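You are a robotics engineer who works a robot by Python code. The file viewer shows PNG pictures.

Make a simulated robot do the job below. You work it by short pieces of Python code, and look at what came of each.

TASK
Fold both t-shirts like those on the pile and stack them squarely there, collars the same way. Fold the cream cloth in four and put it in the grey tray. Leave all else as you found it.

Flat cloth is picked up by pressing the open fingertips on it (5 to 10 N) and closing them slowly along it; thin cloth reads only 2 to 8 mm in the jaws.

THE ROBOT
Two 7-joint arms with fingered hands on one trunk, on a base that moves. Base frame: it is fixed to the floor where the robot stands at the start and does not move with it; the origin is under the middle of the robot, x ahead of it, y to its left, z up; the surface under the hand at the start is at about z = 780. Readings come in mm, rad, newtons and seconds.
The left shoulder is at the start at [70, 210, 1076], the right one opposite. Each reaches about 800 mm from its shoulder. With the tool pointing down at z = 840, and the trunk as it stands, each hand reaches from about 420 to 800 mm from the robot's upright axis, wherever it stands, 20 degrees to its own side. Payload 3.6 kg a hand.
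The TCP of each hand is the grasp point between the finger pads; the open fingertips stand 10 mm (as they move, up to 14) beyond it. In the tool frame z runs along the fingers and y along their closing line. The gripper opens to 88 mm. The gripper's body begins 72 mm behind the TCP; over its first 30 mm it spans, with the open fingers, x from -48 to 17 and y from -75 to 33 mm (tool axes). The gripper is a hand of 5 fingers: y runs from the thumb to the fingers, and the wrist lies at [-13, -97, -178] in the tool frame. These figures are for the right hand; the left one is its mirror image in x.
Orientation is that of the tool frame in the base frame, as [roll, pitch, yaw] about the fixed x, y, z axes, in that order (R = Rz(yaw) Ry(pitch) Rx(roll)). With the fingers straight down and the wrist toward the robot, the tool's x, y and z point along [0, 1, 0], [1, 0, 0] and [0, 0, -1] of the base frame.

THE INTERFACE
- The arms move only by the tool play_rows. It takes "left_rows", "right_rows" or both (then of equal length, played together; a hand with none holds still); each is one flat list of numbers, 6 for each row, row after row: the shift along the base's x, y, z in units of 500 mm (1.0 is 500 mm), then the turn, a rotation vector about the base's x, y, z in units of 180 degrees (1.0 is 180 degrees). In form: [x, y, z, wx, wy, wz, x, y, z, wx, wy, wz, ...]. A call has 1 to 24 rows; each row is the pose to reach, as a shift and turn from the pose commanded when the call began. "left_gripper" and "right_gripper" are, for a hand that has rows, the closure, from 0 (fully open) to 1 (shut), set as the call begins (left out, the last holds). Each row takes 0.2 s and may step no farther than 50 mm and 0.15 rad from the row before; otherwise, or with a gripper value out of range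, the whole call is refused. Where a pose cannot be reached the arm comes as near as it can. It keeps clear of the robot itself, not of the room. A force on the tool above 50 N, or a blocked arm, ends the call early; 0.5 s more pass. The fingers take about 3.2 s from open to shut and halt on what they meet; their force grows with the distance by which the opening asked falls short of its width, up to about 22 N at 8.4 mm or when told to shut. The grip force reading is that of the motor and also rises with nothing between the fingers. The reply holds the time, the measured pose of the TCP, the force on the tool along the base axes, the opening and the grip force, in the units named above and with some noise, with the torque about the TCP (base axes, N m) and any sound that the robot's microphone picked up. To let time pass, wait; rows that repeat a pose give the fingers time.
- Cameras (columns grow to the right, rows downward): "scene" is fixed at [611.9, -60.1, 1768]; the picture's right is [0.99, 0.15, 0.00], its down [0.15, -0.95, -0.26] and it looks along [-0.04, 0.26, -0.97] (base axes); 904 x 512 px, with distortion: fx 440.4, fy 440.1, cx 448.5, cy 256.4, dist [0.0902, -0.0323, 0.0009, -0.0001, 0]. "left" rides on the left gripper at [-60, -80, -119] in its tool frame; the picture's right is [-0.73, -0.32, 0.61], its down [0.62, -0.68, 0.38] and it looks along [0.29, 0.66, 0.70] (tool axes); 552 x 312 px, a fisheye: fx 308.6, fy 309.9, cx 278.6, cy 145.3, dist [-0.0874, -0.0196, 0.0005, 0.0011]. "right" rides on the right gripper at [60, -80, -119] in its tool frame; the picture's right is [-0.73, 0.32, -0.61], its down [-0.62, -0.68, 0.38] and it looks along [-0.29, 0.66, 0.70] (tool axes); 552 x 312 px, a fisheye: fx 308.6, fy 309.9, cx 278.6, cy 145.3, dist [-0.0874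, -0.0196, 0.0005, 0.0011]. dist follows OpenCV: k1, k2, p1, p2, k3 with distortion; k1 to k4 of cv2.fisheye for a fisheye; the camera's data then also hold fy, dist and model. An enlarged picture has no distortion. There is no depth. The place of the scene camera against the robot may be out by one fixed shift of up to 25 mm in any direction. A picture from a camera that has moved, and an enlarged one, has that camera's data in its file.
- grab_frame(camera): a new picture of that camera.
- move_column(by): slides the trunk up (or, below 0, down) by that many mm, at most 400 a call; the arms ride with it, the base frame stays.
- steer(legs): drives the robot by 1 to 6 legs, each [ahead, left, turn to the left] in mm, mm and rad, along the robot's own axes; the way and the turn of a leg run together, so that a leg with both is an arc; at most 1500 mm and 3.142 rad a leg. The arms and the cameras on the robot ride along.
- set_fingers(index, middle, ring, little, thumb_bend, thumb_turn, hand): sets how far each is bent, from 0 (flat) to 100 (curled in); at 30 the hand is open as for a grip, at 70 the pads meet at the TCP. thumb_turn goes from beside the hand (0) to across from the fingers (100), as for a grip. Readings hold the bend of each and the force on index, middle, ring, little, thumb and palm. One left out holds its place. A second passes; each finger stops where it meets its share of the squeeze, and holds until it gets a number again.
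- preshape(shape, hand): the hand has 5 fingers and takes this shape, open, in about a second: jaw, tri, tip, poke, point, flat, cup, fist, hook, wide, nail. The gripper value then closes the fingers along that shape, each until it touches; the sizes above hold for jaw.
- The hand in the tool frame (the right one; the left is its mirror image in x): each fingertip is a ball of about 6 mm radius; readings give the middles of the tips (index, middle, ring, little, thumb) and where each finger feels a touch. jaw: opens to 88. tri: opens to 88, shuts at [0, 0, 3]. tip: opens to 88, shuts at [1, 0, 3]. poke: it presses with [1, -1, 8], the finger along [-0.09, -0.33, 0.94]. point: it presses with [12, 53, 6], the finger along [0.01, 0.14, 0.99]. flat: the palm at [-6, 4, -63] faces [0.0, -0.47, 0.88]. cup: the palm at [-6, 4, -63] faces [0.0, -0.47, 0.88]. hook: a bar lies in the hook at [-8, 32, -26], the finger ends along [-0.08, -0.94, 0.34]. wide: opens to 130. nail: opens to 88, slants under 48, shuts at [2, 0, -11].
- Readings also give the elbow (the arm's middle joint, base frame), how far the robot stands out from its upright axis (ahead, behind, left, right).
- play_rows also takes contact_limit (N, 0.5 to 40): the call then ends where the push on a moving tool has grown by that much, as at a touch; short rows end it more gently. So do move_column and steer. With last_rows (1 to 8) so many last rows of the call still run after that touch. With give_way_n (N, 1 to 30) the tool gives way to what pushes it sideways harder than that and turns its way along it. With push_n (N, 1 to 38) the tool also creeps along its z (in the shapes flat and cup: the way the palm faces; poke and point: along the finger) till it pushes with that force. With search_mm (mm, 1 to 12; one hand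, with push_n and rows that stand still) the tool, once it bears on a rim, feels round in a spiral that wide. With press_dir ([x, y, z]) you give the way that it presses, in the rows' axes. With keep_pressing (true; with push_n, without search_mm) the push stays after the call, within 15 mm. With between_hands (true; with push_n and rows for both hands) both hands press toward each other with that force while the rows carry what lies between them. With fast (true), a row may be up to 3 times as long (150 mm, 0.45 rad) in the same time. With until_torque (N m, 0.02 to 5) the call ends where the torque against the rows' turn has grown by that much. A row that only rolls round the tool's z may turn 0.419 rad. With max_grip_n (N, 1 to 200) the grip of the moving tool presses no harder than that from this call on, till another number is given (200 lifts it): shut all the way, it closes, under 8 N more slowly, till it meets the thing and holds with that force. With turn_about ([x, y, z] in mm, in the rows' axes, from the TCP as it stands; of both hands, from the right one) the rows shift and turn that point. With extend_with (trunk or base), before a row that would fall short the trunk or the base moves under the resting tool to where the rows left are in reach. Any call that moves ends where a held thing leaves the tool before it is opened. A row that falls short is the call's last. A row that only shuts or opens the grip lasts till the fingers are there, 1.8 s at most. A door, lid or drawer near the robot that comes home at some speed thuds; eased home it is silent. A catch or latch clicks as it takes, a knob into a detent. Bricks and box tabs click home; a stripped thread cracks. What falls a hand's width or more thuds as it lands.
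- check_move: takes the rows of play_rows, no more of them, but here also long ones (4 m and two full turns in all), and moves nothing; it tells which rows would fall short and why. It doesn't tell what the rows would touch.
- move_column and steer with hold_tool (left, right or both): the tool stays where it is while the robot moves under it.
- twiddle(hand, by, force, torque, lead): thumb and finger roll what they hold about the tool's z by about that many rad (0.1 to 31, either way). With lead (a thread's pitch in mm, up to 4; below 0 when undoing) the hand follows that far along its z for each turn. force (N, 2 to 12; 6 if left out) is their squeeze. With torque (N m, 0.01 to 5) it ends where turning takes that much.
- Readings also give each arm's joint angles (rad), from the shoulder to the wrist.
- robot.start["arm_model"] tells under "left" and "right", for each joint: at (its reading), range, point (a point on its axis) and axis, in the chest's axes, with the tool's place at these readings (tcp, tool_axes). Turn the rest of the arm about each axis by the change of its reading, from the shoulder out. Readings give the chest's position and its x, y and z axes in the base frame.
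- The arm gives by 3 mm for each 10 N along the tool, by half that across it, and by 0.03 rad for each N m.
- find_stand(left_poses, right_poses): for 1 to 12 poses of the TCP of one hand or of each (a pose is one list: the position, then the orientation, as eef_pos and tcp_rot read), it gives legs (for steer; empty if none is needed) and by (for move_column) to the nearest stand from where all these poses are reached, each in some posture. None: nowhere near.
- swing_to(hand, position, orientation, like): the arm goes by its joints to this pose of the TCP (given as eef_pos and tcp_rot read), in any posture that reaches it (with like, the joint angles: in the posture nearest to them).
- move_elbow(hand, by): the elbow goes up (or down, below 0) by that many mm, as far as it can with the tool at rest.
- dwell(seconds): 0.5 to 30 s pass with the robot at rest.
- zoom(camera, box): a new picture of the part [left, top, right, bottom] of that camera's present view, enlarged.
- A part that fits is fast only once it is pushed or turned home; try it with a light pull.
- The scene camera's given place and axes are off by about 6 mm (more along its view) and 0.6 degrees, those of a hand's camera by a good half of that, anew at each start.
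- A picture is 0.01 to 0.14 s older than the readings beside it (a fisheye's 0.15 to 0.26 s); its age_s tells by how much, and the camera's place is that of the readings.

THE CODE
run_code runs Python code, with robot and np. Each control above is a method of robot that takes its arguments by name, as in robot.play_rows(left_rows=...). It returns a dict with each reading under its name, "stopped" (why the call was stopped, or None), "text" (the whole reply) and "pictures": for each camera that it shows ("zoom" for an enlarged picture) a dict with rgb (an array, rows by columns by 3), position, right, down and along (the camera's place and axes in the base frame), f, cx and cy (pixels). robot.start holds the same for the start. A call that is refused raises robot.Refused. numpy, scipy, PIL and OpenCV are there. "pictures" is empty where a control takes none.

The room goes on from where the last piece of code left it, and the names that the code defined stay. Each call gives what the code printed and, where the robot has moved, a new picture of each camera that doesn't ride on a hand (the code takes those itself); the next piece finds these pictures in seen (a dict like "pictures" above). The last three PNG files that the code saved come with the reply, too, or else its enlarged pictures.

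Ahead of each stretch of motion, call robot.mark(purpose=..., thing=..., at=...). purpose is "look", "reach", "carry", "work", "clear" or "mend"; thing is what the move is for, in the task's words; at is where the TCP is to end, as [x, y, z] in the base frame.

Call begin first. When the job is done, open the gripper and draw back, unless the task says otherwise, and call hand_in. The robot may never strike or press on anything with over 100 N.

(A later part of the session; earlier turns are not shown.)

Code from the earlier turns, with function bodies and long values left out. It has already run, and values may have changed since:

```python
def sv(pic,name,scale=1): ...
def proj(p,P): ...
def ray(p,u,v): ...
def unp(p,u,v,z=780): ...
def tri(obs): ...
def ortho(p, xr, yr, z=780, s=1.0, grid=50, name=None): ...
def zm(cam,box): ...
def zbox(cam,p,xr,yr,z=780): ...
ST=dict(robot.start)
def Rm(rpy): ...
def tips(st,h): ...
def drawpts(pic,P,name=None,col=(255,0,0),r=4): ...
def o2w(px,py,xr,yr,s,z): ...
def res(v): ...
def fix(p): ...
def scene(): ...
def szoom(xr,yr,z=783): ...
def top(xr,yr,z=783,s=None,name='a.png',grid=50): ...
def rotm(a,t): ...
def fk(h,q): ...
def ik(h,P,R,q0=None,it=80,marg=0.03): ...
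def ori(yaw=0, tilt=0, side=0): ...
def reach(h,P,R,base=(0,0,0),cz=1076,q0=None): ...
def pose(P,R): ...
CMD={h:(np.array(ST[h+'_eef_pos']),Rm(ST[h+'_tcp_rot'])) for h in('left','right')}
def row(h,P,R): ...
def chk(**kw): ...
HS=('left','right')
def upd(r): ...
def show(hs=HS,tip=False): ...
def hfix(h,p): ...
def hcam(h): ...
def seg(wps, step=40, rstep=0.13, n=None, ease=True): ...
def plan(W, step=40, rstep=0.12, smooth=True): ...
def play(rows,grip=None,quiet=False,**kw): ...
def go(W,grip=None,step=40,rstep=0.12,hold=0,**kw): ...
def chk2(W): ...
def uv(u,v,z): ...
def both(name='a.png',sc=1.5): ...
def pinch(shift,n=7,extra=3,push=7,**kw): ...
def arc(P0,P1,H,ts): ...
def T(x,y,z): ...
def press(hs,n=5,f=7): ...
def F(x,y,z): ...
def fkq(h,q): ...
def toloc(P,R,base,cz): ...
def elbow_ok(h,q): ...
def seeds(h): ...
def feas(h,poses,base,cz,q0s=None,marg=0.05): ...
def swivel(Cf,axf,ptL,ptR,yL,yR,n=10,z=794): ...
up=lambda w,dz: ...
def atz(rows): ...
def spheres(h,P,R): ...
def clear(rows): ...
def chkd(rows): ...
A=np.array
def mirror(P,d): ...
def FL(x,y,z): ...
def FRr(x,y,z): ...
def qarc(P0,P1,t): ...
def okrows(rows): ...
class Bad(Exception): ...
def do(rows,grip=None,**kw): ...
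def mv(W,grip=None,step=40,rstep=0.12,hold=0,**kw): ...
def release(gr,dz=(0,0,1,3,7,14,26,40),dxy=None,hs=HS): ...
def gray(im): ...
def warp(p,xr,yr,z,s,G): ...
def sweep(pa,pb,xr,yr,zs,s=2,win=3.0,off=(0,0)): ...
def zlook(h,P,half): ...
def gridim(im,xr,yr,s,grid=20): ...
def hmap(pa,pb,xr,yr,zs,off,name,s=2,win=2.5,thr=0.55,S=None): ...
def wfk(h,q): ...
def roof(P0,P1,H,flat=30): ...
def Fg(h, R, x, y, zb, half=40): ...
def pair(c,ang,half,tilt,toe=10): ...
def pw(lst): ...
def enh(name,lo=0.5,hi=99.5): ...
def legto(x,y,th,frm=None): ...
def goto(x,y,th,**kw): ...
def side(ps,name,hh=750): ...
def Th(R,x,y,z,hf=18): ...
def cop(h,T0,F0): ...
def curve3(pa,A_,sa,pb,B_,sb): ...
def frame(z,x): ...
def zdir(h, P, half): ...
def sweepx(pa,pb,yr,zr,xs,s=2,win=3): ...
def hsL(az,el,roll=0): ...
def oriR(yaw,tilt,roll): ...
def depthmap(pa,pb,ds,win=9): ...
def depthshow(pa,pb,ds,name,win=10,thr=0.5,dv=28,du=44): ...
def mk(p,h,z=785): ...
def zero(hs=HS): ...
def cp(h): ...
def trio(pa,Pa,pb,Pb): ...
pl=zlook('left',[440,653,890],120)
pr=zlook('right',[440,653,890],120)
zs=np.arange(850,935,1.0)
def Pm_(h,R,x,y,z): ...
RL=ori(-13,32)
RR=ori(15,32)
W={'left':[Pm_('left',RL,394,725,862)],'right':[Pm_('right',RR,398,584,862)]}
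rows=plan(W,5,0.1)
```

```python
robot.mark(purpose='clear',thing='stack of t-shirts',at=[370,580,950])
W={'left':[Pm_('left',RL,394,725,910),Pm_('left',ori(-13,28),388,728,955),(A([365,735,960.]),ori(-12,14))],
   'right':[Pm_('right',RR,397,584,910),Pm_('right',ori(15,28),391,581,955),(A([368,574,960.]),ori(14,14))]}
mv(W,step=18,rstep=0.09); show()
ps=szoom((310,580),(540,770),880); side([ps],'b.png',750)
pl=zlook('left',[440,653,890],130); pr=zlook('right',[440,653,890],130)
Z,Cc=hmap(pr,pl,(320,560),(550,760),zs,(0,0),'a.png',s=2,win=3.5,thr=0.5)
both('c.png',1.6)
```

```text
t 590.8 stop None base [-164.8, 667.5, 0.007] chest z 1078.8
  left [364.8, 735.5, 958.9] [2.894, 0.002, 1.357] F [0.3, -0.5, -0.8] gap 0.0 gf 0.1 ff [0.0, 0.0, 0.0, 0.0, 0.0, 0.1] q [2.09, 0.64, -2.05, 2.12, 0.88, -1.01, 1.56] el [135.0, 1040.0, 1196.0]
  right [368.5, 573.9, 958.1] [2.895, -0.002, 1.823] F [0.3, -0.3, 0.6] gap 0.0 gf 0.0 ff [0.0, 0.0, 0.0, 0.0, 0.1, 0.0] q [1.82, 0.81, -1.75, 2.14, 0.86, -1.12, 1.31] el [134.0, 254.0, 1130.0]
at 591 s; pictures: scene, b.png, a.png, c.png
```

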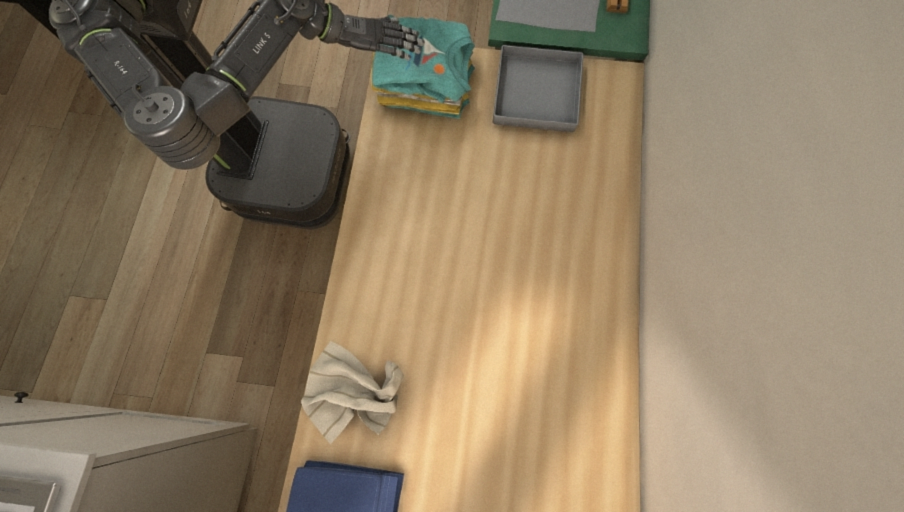

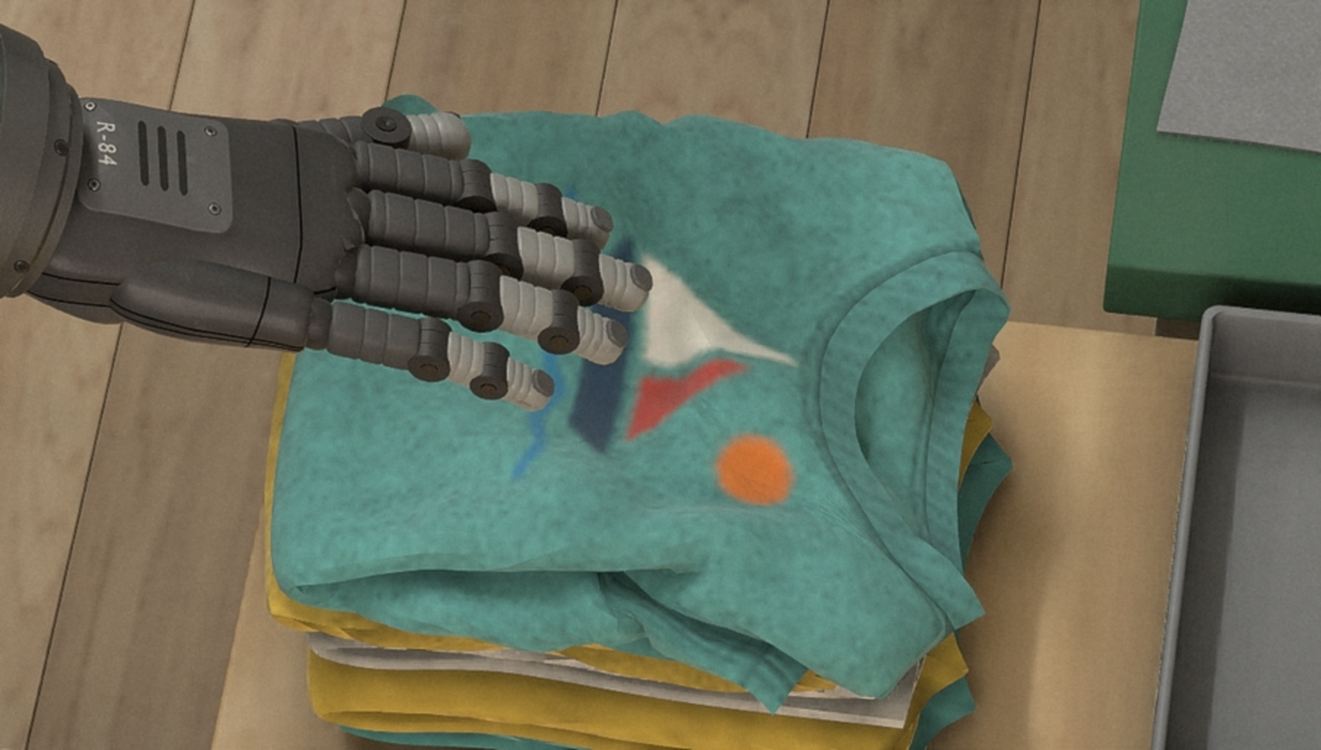

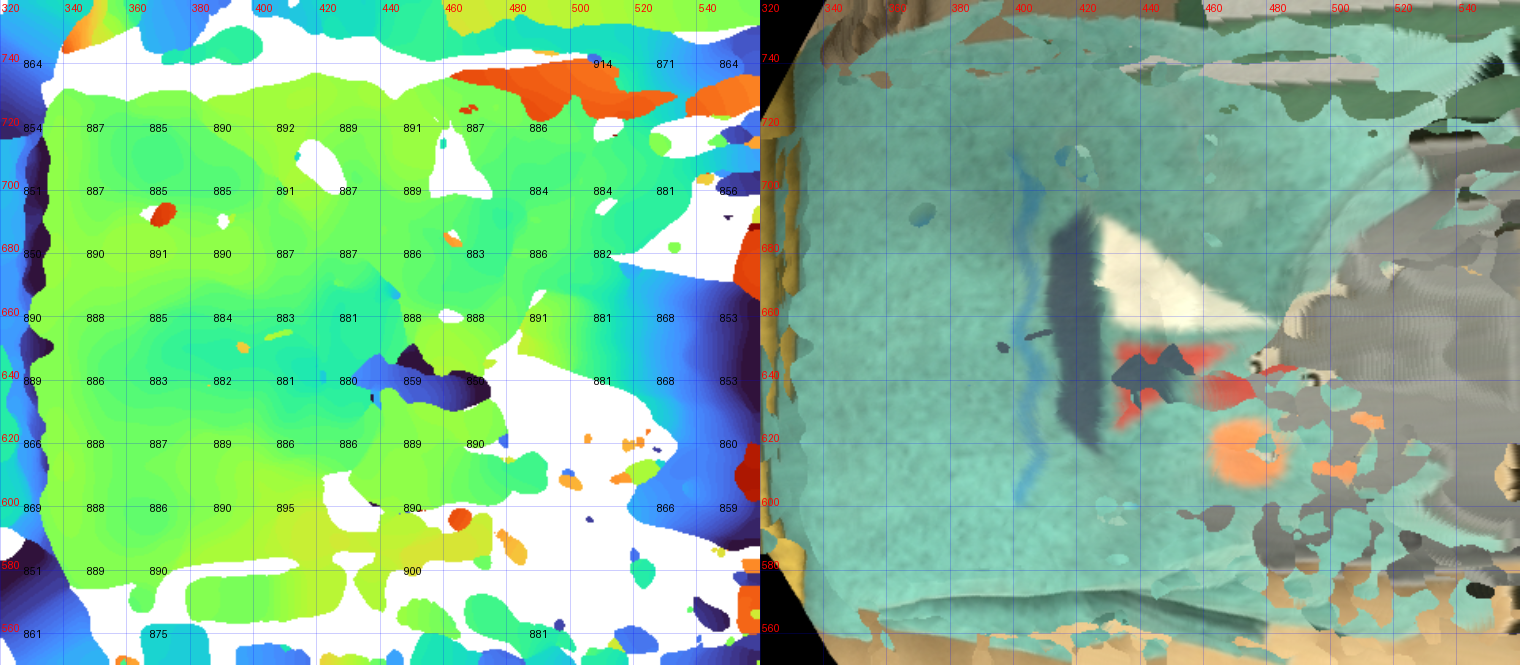

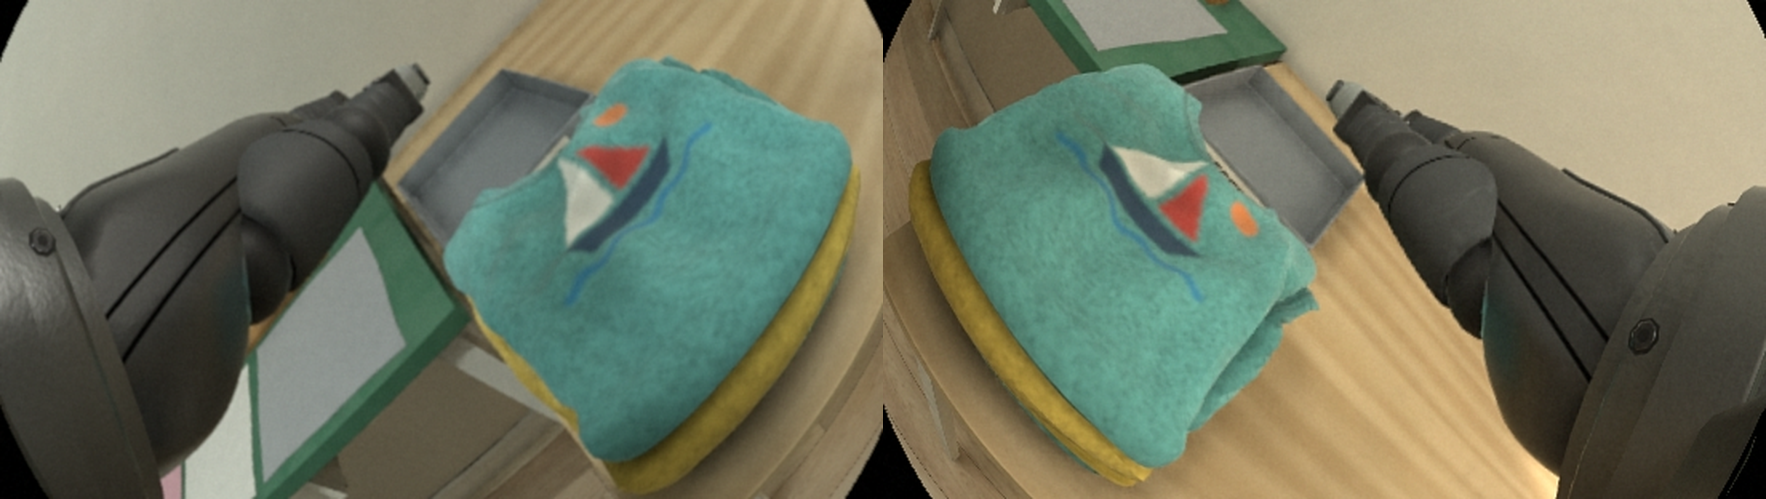

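```python
top((280,560),(-260,30),790,name='a.png',grid=25)
top((580,850),(530,790),820,name='b.png',grid=25)
```

```text
ortho a.png (280, 560) (-260, 30) s 3.448
ortho b.png (580, 850) (530, 790) s 3.846
at 591 s; pictures: a.png, b.png
```

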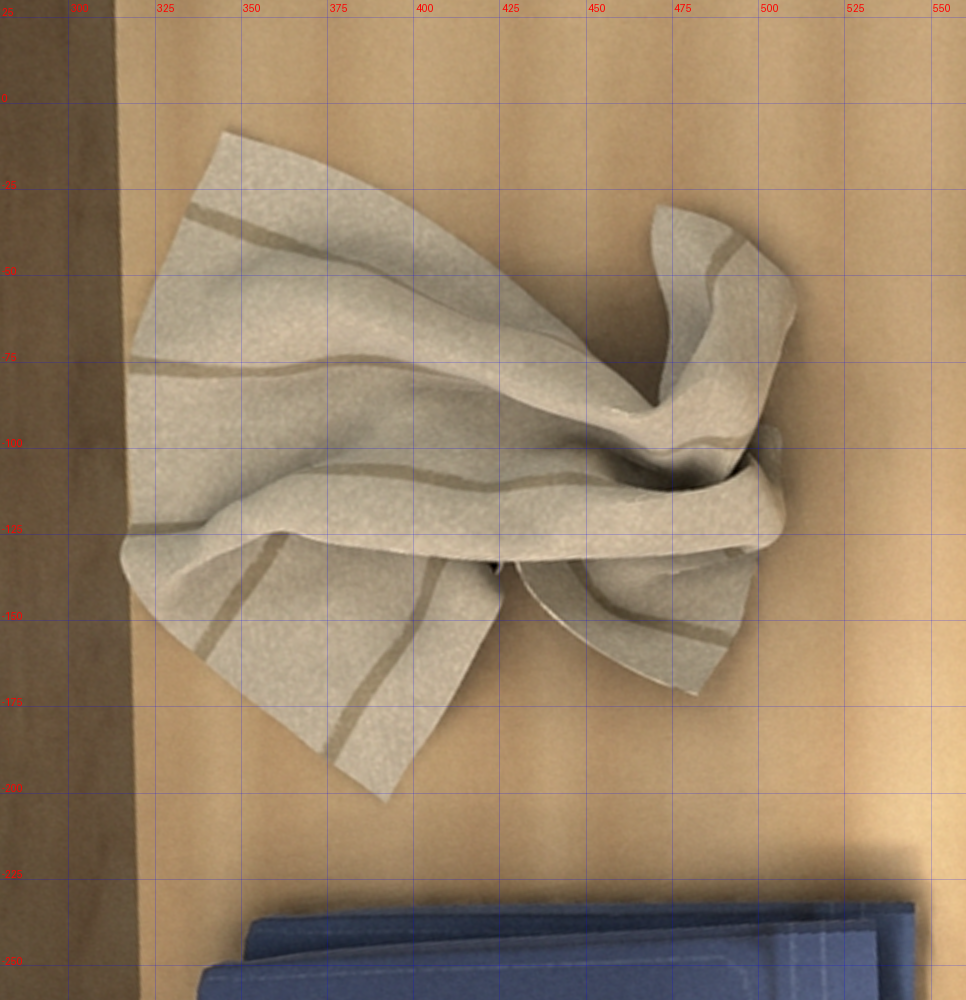

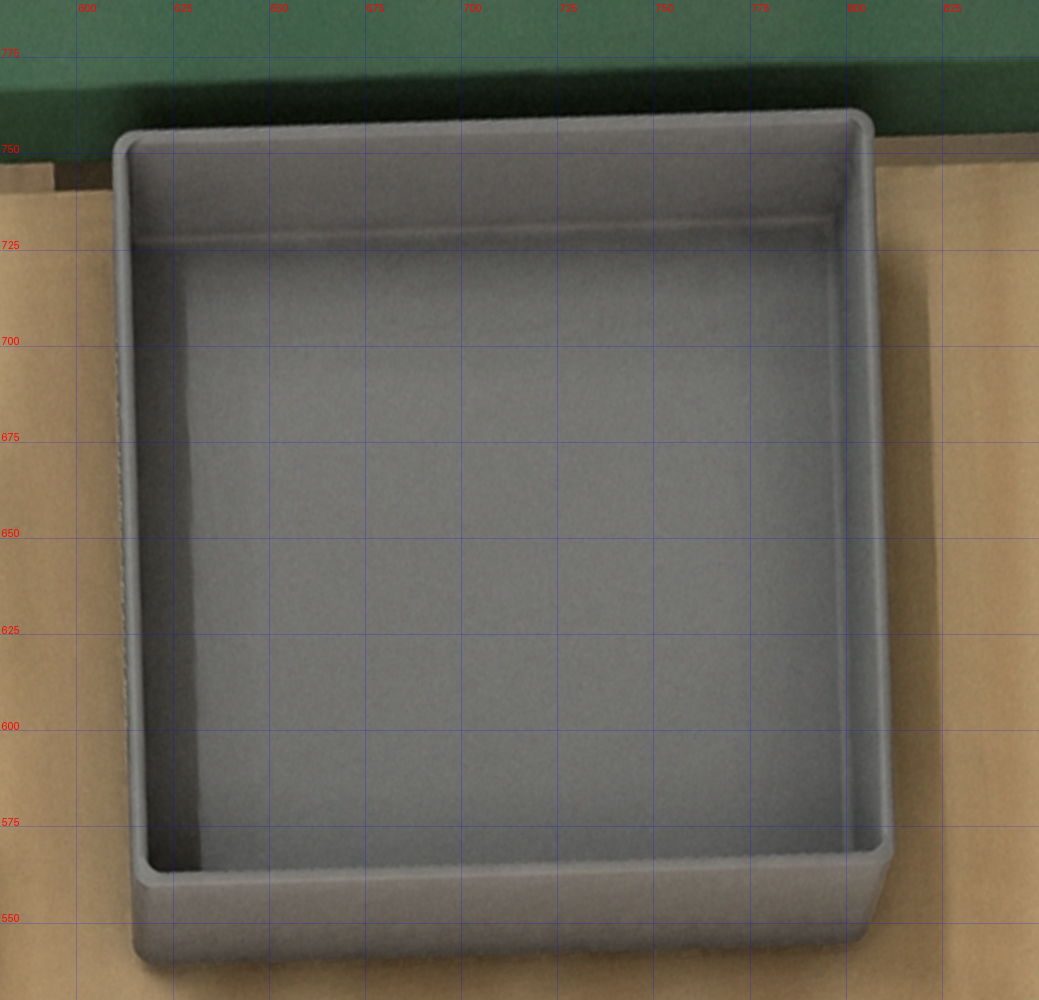

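```python
robot.mark(purpose='reach',thing='cream cloth, near corners',at=[391,-170,791])
for h in HS: r=upd(robot.preshape(shape='jaw',hand=h))
r=goto(-50,-35,0.0); show()
RL=ori(-21,0.3); RR=ori(55,0.3)
W={'left':[(A([420,5,915.]),ori(-17,6)),(A([368,-30,868.]),ori(-21,1)),(A([361,-34,838.]),RL)],
   'right':[(A([450,-165,920.]),ori(32,6)),(A([398,-170,870.]),ori(52,1)),(A([391,-170,838.]),RR)]}
rows=plan(W,30,0.11); chkd(rows)
```

```text
STOPPED stopped in leg 1: the robot was blocked (the scanner: something stands in the base's way); the commanded pose is now the measured one
t 601.2 stop stopped in leg 1: the robot was blocked (the scanner: something stands in the base's way); the commanded pose is now the measured one base [-52.5, -16.4, 0.004] chest z 1078.8
  left [481.5, 54.5, 958.5] [2.897, 0.0, 1.356] F [-0.4, 0.3, -1.5] gap 85.7 gf 0.1 ff [0.0, 0.0, 0.0, 0.0, 0.1, 0.1] q [2.09, 0.64, -2.05, 2.12, 0.88, -1.01, 1.56] el [253.0, 359.0, 1196.0]
  right [484.2, -107.2, 958.7] [2.895, -0.002, 1.821] F [1.3, -0.5, 0.5] gap 79.6 gf 0.1 ff [0.0, 0.0, 0.1, 0.0, 0.0, 0.0] q [1.82, 0.81, -1.75, 2.14, 0.86, -1.12, 1.31] el [248.9, -427.0, 1130.0]
every row is in reach
rows 8 clear (np.float64(62.6), 7)
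at 602 s; pictures: scene
```

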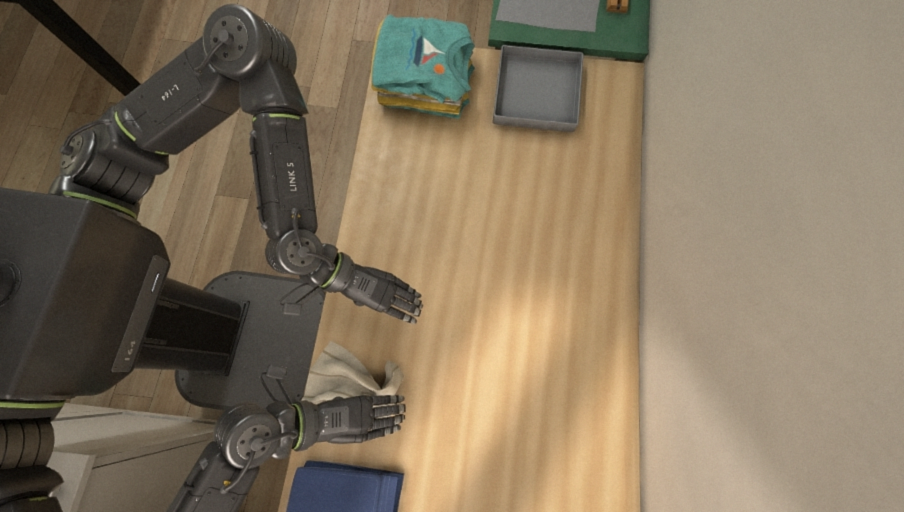

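```python
do(rows,{'left':0.66,'right':0.66}); show(tip=True); zero()
pl=zlook('left',[360,-30,782],80); pr=zlook('right',[390,-175,782],80)
side([mk(pl,'left',782),mk(pr,'right',782)],'b.png',650)
ortho(pl,(320,430),(-90,20),781.5,6,10,'a.png'); ortho(pr,(340,450),(-230,-120),781.5,6,10,'c.png')
```

```text
t 607.5 stop None base [-52.5, -16.5, 0.004] chest z 1082.5
  left [361.3, -33.8, 837.8] [3.129, 0.0, 1.208] F [-0.4, -0.6, -0.3] gap 29.2 gf 0.1 ff [0.0, 0.0, 0.1, 0.0, 0.0, 0.1] q [1.85, 0.33, -2.07, 2.22, 0.8, -1.14, 1.81] el [310.0, 271.0, 1150.0]
    tips [[379.1, -45.8, 834.9], [384.2, -32.8, 835.1], [390.1, -20.0, 837.6], [395.4, -8.4, 848.8], [341.1, -26.1, 833.8]]
  right [391.2, -169.9, 838.2] [3.135, 0.002, 2.531] F [-0.3, -0.8, 0.8] gap 29.6 gf 0.1 ff [0.0, 0.0, 0.0, 0.0, 0.0, 0.1] q [1.68, 1.12, -1.93, 2.18, 1.35, -0.68, 0.16] el [180.0, -489.0, 1090.0]
    tips [[398.7, -151.1, 835.4], [410.5, -157.4, 834.7], [422.1, -166.6, 838.4], [434.0, -171.4, 848.4], [378.1, -188.5, 835.1]]
at 608 s; pictures: scene, b.png, a.png, c.png
```

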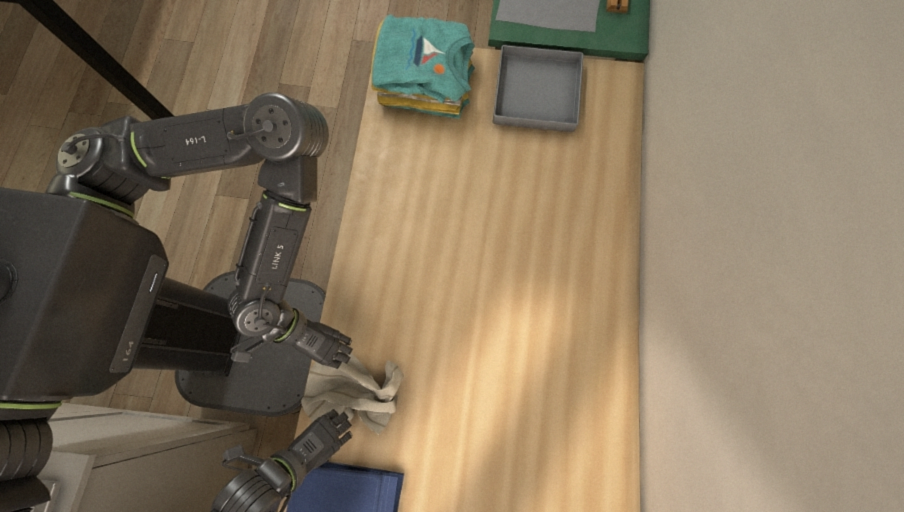

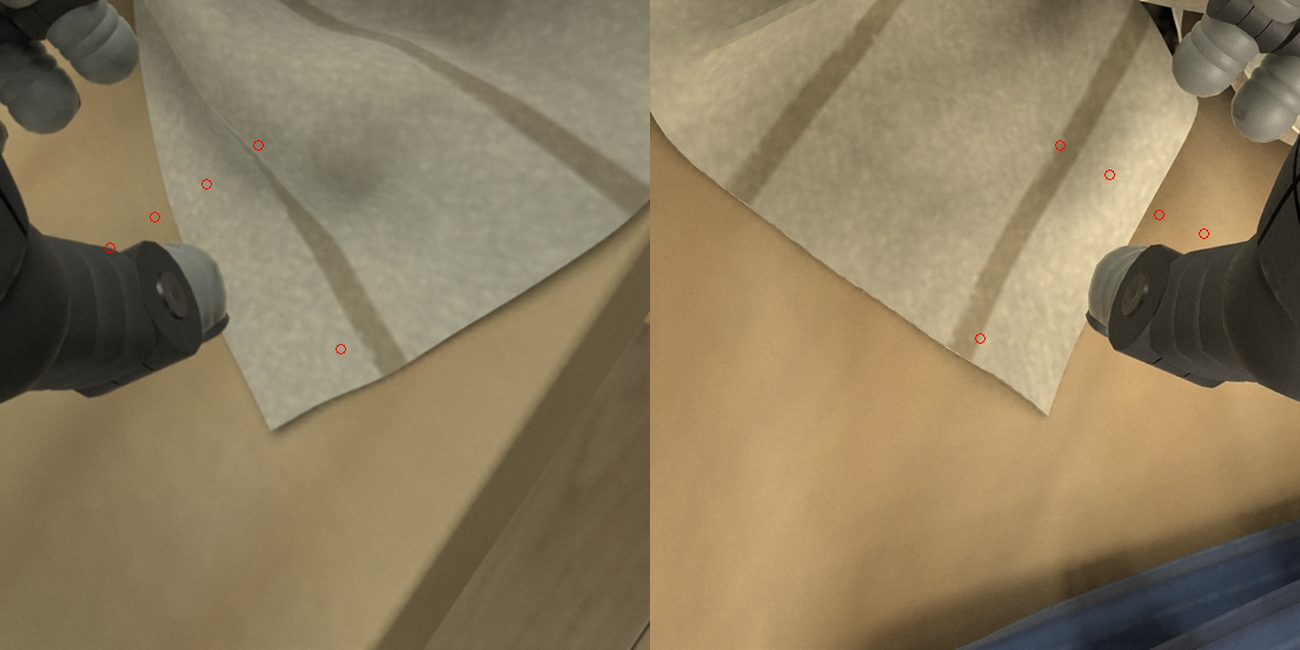

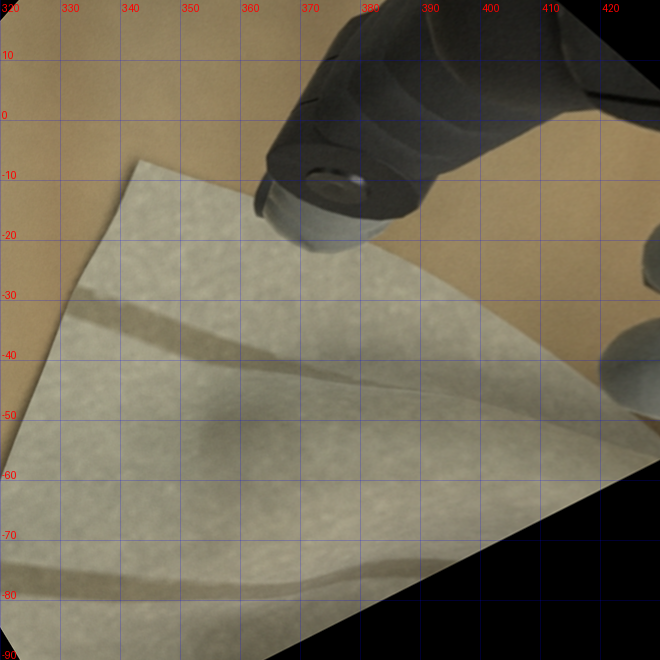

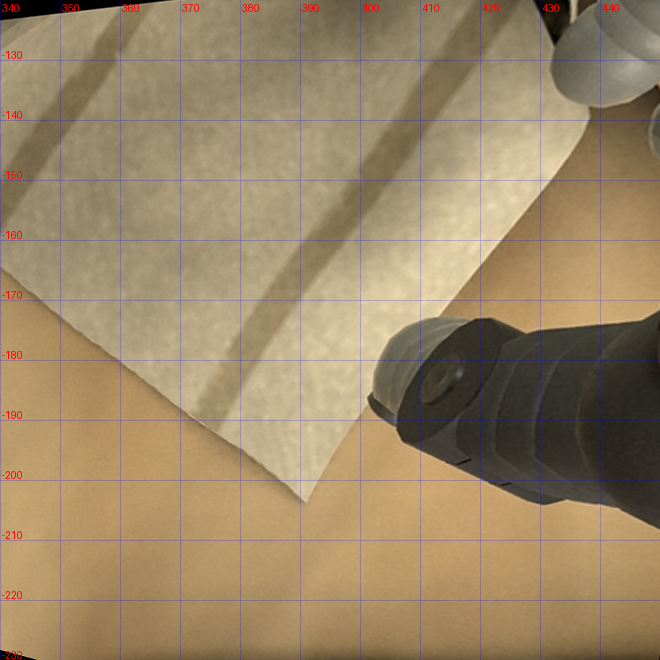

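```python
mv({'left':[(A([362,-34,794.]),RL)],'right':[(A([392.5,-168.5,794.]),RR)]},step=14)
press(HS,5,8); show(tip=True)
cp('left');cp('right')
pl=zlook('left',[360,-30,782],80); pr=zlook('right',[390,-175,782],80)
side([pl,pr],'b.png',650)
```

```text
t 610.6 stop None base [-52.5, -16.5, 0.004] chest z 1080.1
  left [361.4, -34.3, 790.2] [3.14, 0.003, 1.201] F [-0.6, -0.3, 9.5] gap 30.2 gf 0.1 ff [0.1, 0.1, 0.0, 0.0, 0.0, 0.0] q [1.74, 0.29, -2.14, 2.16, 0.68, -1.11, 1.85] el [318.0, 262.0, 1117.0]
    tips [[379.1, -46.4, 787.0], [383.6, -32.5, 786.3], [390.3, -20.7, 789.7], [395.8, -9.1, 800.8], [340.8, -26.1, 788.2]]
  right [392.6, -167.6, 791.0] [3.138, 0.002, 2.531] F [0.1, -0.9, 8.0] gap 30.4 gf 0.0 ff [0.0, 0.0, 0.0, 0.1, 0.0, 0.1] q [1.59, 1.07, -1.98, 2.12, 1.23, -0.59, 0.21] el [192.0, -481.0, 1071.0]
    tips [[400.1, -148.8, 788.2], [410.3, -156.2, 788.0], [423.5, -164.3, 791.1], [435.4, -169.0, 801.2], [379.5, -186.2, 788.0]]
left centre of pressure (tool x,y) -5.8 -3.1 F [ 0.2 -0.3 -9.8] T [ 0.033 -0.056  0.039]
right centre of pressure (tool x,y) 4.5 -28.4 F [-0.4  0.2 -7.2] T [ 0.203  0.029 -0.07 ]
at 611 s; pictures: scene, b.png
```

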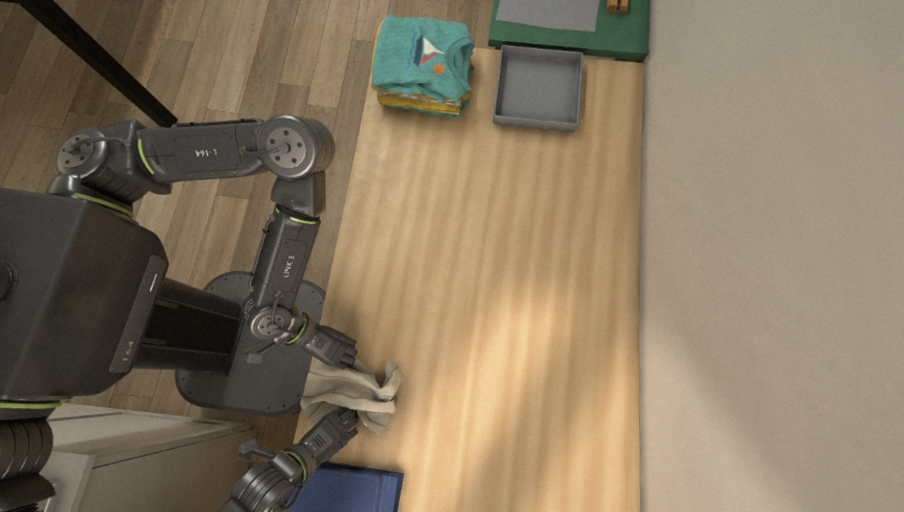

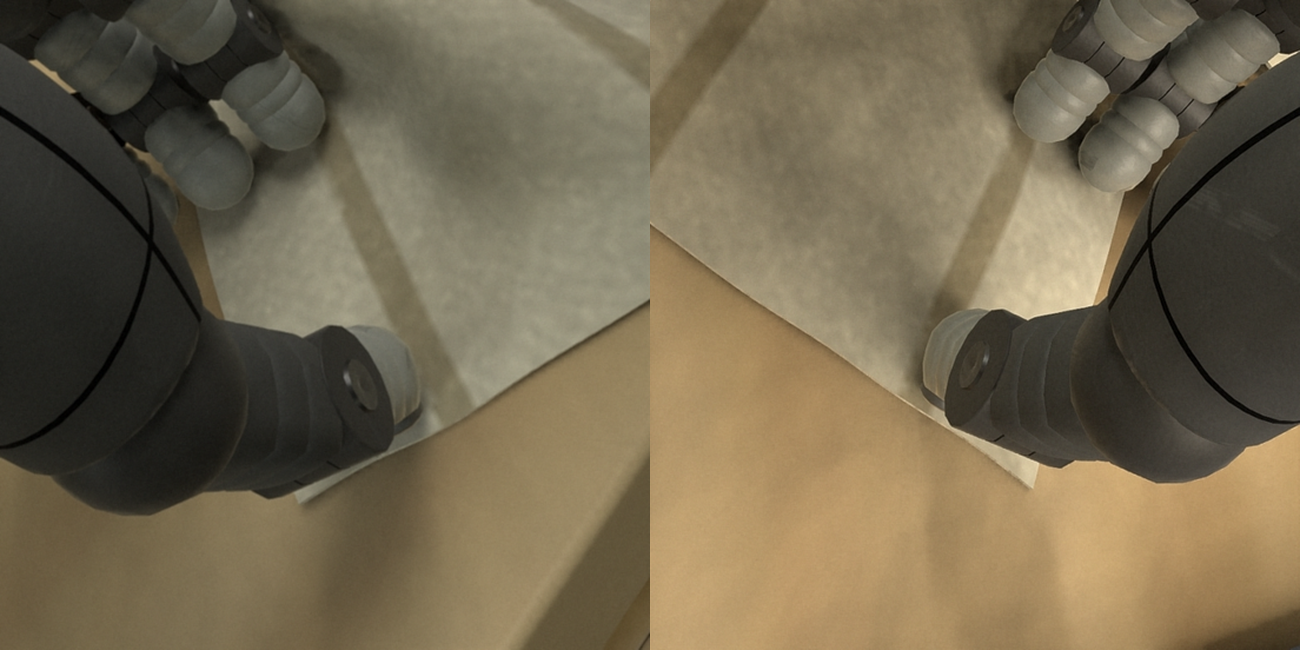

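```python
r=play({'right':[(CMD['right'][0],ori(55,-1.2))]*4},push_n=8,quiet=True); show(['right'])
cp('right')
```

```text
t 611.8 stop None base [-52.5, -16.4, 0.004] chest z 1080.2
  right [392.3, -167.8, 791.3] [-3.129, -0.002, 2.529] F [0.3, -1.1, 10.2] gap 29.1 gf 0.1 ff [0.1, 0.0, 0.0, 0.0, 0.1, 0.0] q [1.59, 1.07, -1.98, 2.11, 1.24, -0.61, 0.21] el [194.0, -480.0, 1072.0]
right centre of pressure (tool x,y) -0.3 9.8 F [-0.6 -0.  -9.4] T [-0.092 -0.009  0.02 ]
at 612 s; pictures: scene
```

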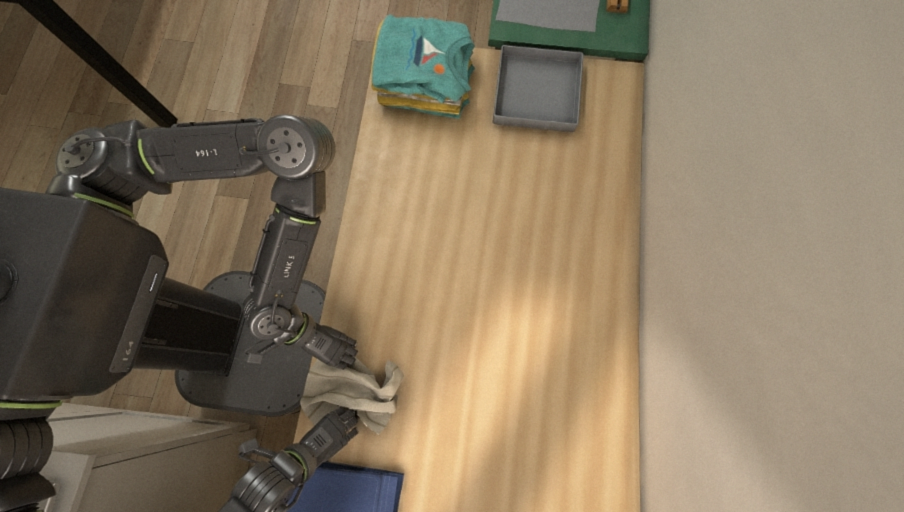

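```python
robot.mark(purpose='carry',thing='cream cloth, lift by two corners to spread it',at=[470,-130,1060])
n=6; RRs={'left':ori(-21,0.3),'right':ori(55,-0.9)}
rows={h:[(CMD[h][0]+np.r_[(6*RRs[h][:,1])[:2],0]*min(1,(i+1)/n),RRs[h]) for i in range(n+3)] for h in HS}
r=play(rows,grip={'left':1,'right':1},push_n=8,quiet=True); show()
mv({'left':[(CMD['left'][0]+[1,1,12],ori(-21,0)),(A([372,-25,835.]),ori(-19,0))],'right':[(CMD['right'][0]+[0,0,12],ori(55,0)),(A([396,-165,835.]),ori(48,0))]},step=10,rstep=0.06); show()
both('b.png',1.6)
```

```text
t 614.2 stop None base [-52.5, -16.5, 0.004] chest z 1080.1
  left [367.5, -36.2, 790.4] [3.138, 0.002, 1.203] F [-0.3, -1.1, 7.2] gap 0.0 gf 22.1 ff [0.1, 0.1, 0.0, 0.0, 0.1, 0.0] q [1.74, 0.29, -2.13, 2.14, 0.69, -1.1, 1.83] el [318.0, 261.0, 1117.0]
  right [395.7, -163.0, 790.6] [-3.122, -0.003, 2.529] F [0.4, -1.4, 4.1] gap 0.0 gf 22.1 ff [0.0, 0.1, 0.1, 0.0, 0.1, 0.1] q [1.59, 1.04, -1.97, 2.1, 1.24, -0.62, 0.22] el [200.0, -476.0, 1072.0]
t 616.6 stop None base [-52.5, -16.4, 0.004] chest z 1080.1
  left [371.8, -24.5, 832.8] [3.142, -0.009, 1.236] F [-0.5, -0.6, -0.2] gap 0.0 gf 22.1 ff [0.0, 0.0, 0.0, 0.1, 0.0, 0.0] q [1.84, 0.35, -2.07, 2.2, 0.82, -1.14, 1.78] el [309.0, 277.0, 1146.0]
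  right [396.0, -165.1, 832.6] [-3.14, 0.0, 2.41] F [0.3, -0.9, 0.3] gap 0.0 gf 3.0 ff [0.0, 0.0, 0.1, 0.1, 0.1, 0.0] q [1.65, 1.1, -1.9, 2.19, 1.19, -0.73, 0.4] el [187.0, -485.0, 1083.0]
at 617 s; pictures: scene, b.png
```

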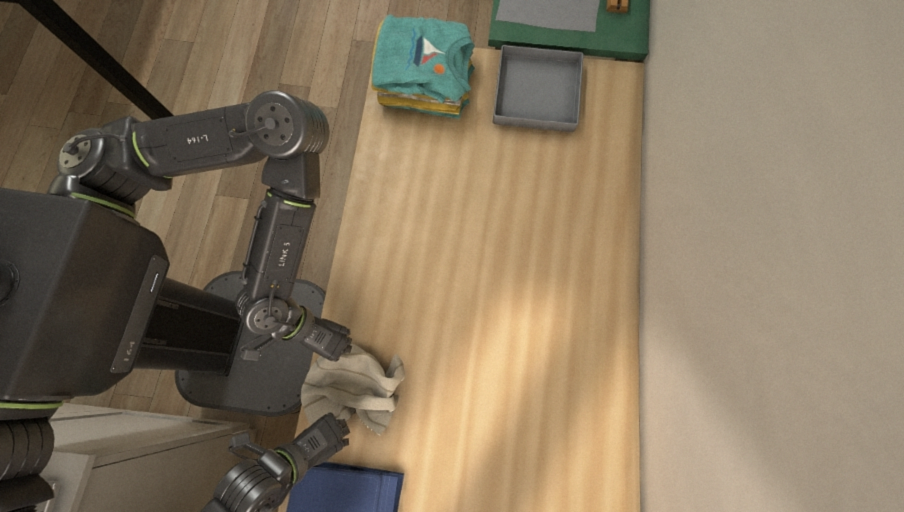

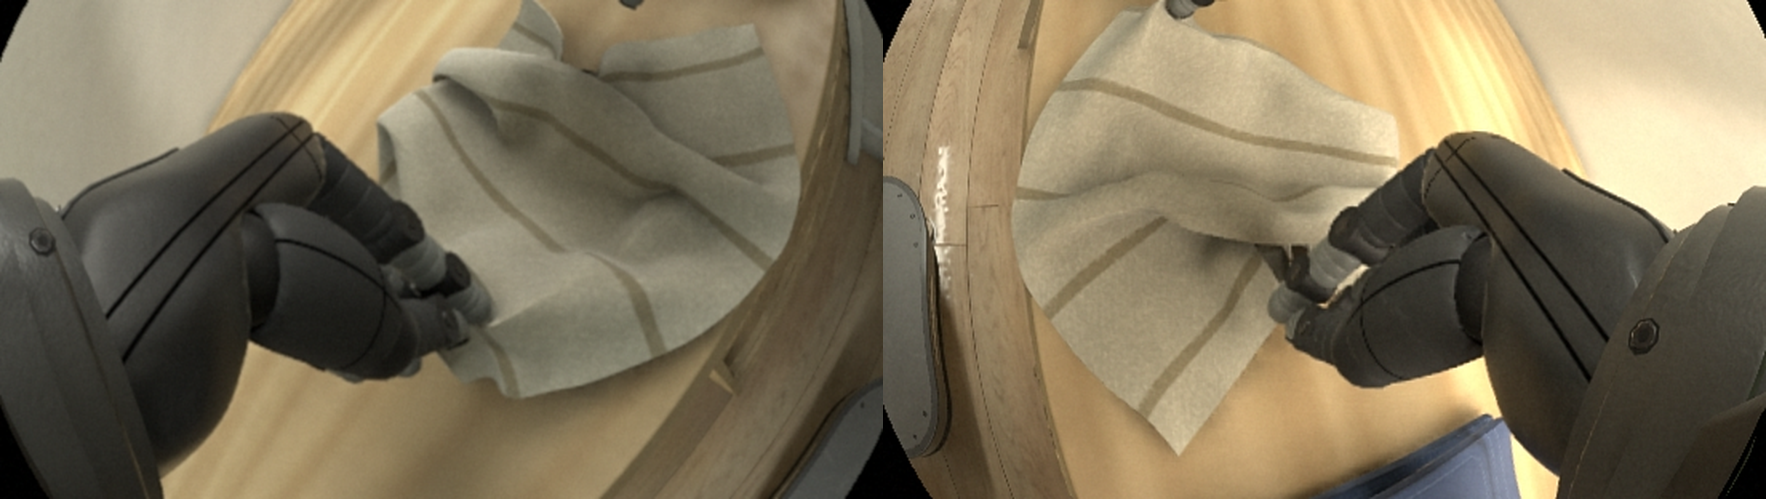

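```python
pl=zlook('left',CMD['left'][0],55); pr=zlook('right',[390,-175,782],90)
side([pl,pr],'b.png',650)
ortho(pr,(340,450),(-230,-120),781.5,6,10,'c.png')
print(tips(ST,'left').round(1).tolist(),tips(ST,'right').round(1).tolist())
print(ST['text'])
```

```text
[[370.6, -28.7, 829.5], [378.1, -14.2, 828.1], [377.4, -2.6, 832.7], [383.9, 8.4, 842.9], [371.8, -21.1, 831.8]] [[392.9, -158.3, 829.9], [402.7, -172.3, 829.9], [415.2, -179.2, 832.4], [425.5, -185.9, 842.9], [396.6, -165.9, 832.2]]
t: 616.6
left_eef_pos: [371.8, -24.5, 832.8]
left_tcp_rot: [3.142, -0.009, 1.236]
left_ft_force: [-0.5, -0.6, -0.2]
left_ft_torque: [0.08, -0.05, 0.02]
left_finger_gap: 0.0
left_finger_force: 22.1
left_shape: jaw
left_bend: [71.0, 70.0, 72.0, 72.0, 72.0, 100.0]
left_finger forces: [0.0, 0.0, 0.0, 0.1, 0.0, 0.0]
left_fingertips: [[-4.4, 0.2, 3.3], [11.8, 2.6, 4.8], [22.5, -1.9, 0.3], [35.1, 0.6, -9.8], [3.2, -1.1, 1.0]]
left_joint angles: [1.84, 0.347, -2.073, 2.201, 0.819, -1.136, 1.782]
left_elbow: [309.0, 277.0, 1146.0]
right_eef_pos: [396.0, -165.1, 832.6]
right_tcp_rot: [-3.14, 0.0, 2.41]
right_ft_force: [0.3, -0.9, 0.3]
right_ft_torque: [0.09, 0.04, 0.05]
right_finger_gap: 0.0
right_finger_force: 3.0
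right_shape: jaw
right_bend: [70.0, 72.0, 71.0, 71.0, 73.0, 100.0]
right_finger forces: [0.0, 0.0, 0.1, 0.1, 0.1, 0.0]
right_fingertips: [[6.8, 3.0, 2.7], [-9.8, -0.9, 2.7], [-23.7, 2.3, 0.2], [-35.9, 4.2, -10.3], [-1.0, -0.2, 0.4]]
right_joint angles: [1.648, 1.098, -1.902, 2.194, 1.194, -0.726, 0.405]
right_elbow: [187.0, -485.0, 1083.0]
left joints allow a turn about the tool's z of: [0.873, -2.094]
right joints allow a turn about the tool's z of: [2.618, -2.269]
trunk travel left (down, up): [-615.0, 325.0]
robot x, y, heading: [-52.5, -16.4, 0.004]
stands out: [500.0, 270.0, 360.0, 540.0]
chest position: [-46.8, -16.0, 1080.1]
chest axes: [[1.0, 0.0047, -0.0026], [-0.0047, 1.0, 0.0007], [0.0026, -0.0007, 1.0]]
stops so far: 1
at 617 s; pictures: b.png, c.png
```

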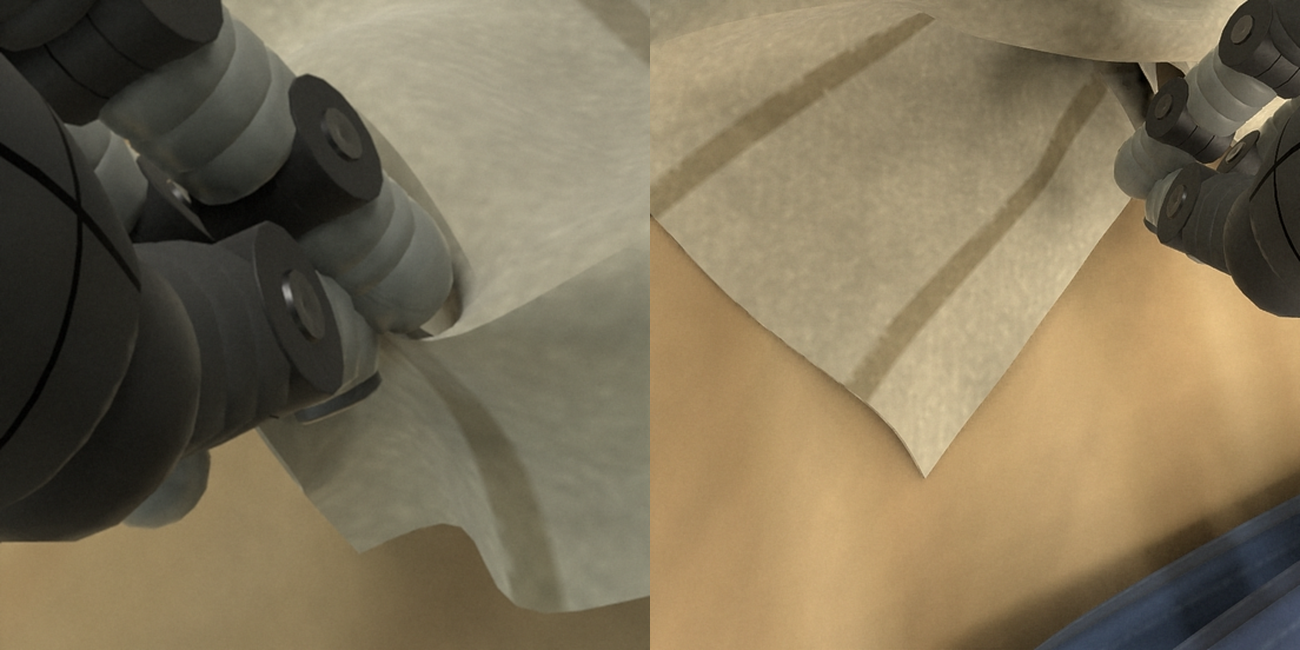

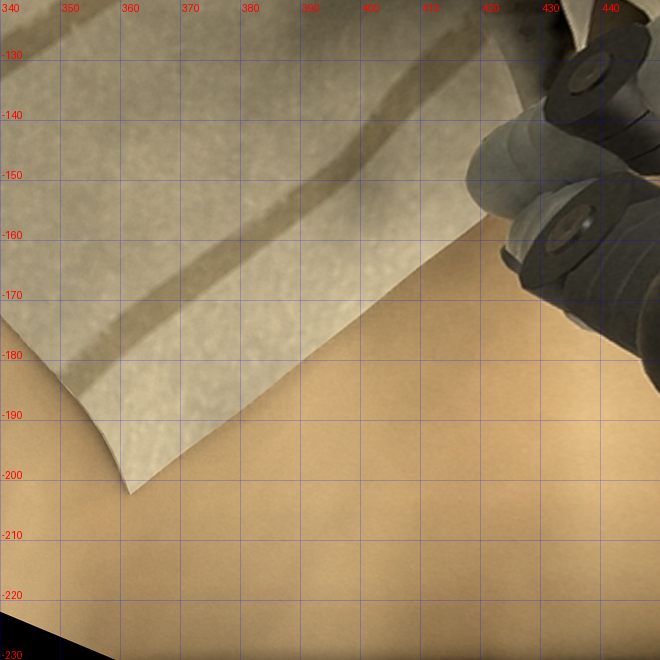

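```python
robot.mark(purpose='mend',thing='cream cloth, right near corner',at=[376,-167,791])
RR=ori(38,0.0)
rows=plan({'right':[(A([386,-166,830.]),ori(43,0)),(A([377,-167,816.]),RR),(A([375.5,-167.4,794.]),RR)]},7,0.04); print(len(rows['right']))
do(rows,{'right':0.59}); 
press(['right'],5,9); show(['right'],tip=True); cp('right')
pr=zlook('right',[375,-170,782],80); side([pr],'b.png',650)
```

```text
8
t 620.2 stop None base [-52.5, -16.5, 0.004] chest z 1080.2
  right [375.7, -167.2, 790.8] [-3.14, 0.004, 2.236] F [0.7, -0.8, 10.1] gap 36.7 gf 0.0 ff [0.1, 0.0, 0.0, 0.0, 0.0, 0.0] q [1.48, 1.11, -1.89, 2.27, 0.8, -0.78, 0.8] el [183.0, -487.0, 1057.0]
    tips [[391.4, -149.6, 787.1], [399.7, -159.4, 787.6], [409.5, -170.3, 790.6], [418.1, -179.6, 801.0], [356.8, -182.7, 787.5]]
right centre of pressure (tool x,y) 4.8 -10.4 F [-0.9  0.9 -9.3] T [ 0.089  0.036 -0.08 ]
at 620 s; pictures: scene, b.png
```

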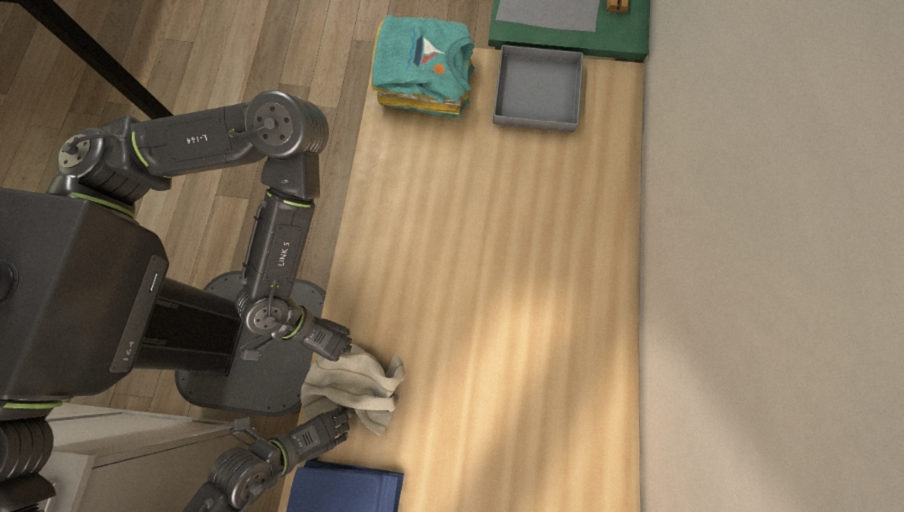

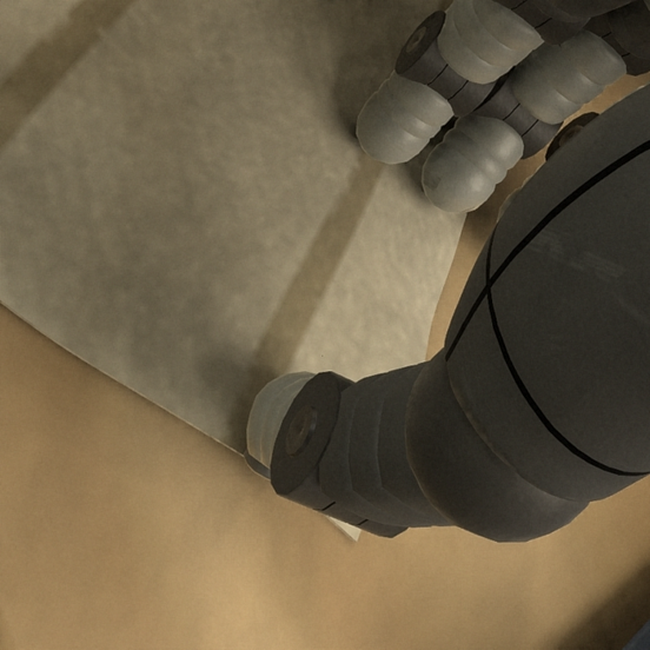

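```python
n=7; d=np.r_[(6*RR[:,1])[:2],0]
rows={'right':[(CMD['right'][0]+d*min(1,(i+1)/n),ori(38,0.8*min(1,(i+1)/n))) for i in range(n+3)]}
r=play(rows,grip={'right':1},push_n=9,quiet=True); show(['right'])
mv({'right':[(CMD['right'][0]+[0,0,12],ori(38,0)),(A([386,-165,835.]),ori(33,0))]},step=10,rstep=0.06); show()
both('b.png',1.6)
```

```text
t 622.5 stop None base [-52.5, -16.4, 0.004] chest z 1080.2
  right [380.0, -164.1, 792.0] [3.129, 0.0, 2.237] F [-0.1, -1.8, 10.0] gap 0.0 gf 22.2 ff [0.0, 0.0, 0.0, 0.1, 0.0, 0.1] q [1.48, 1.1, -1.88, 2.26, 0.8, -0.77, 0.8] el [185.0, -485.0, 1056.0]
t 624.3 stop None base [-52.5, -16.4, 0.004] chest z 1078.7
  left [372.0, -25.1, 832.5] [3.142, -0.009, 1.236] F [-0.7, -0.3, -0.3] gap 0.0 gf 22.2 ff [0.0, 0.0, 0.1, 0.0, 0.0, 0.0] q [1.86, 0.34, -2.09, 2.2, 0.83, -1.12, 1.8] el [309.0, 274.0, 1150.0]
  right [385.4, -164.4, 831.0] [3.138, -0.003, 2.143] F [-0.6, -0.3, -0.2] gap 0.0 gf 22.3 ff [0.0, 0.0, 0.0, 0.0, 0.0, 0.0] q [1.56, 1.11, -1.82, 2.31, 0.9, -0.9, 0.87] el [185.0, -486.0, 1069.0]
at 624 s; pictures: scene, b.png
```

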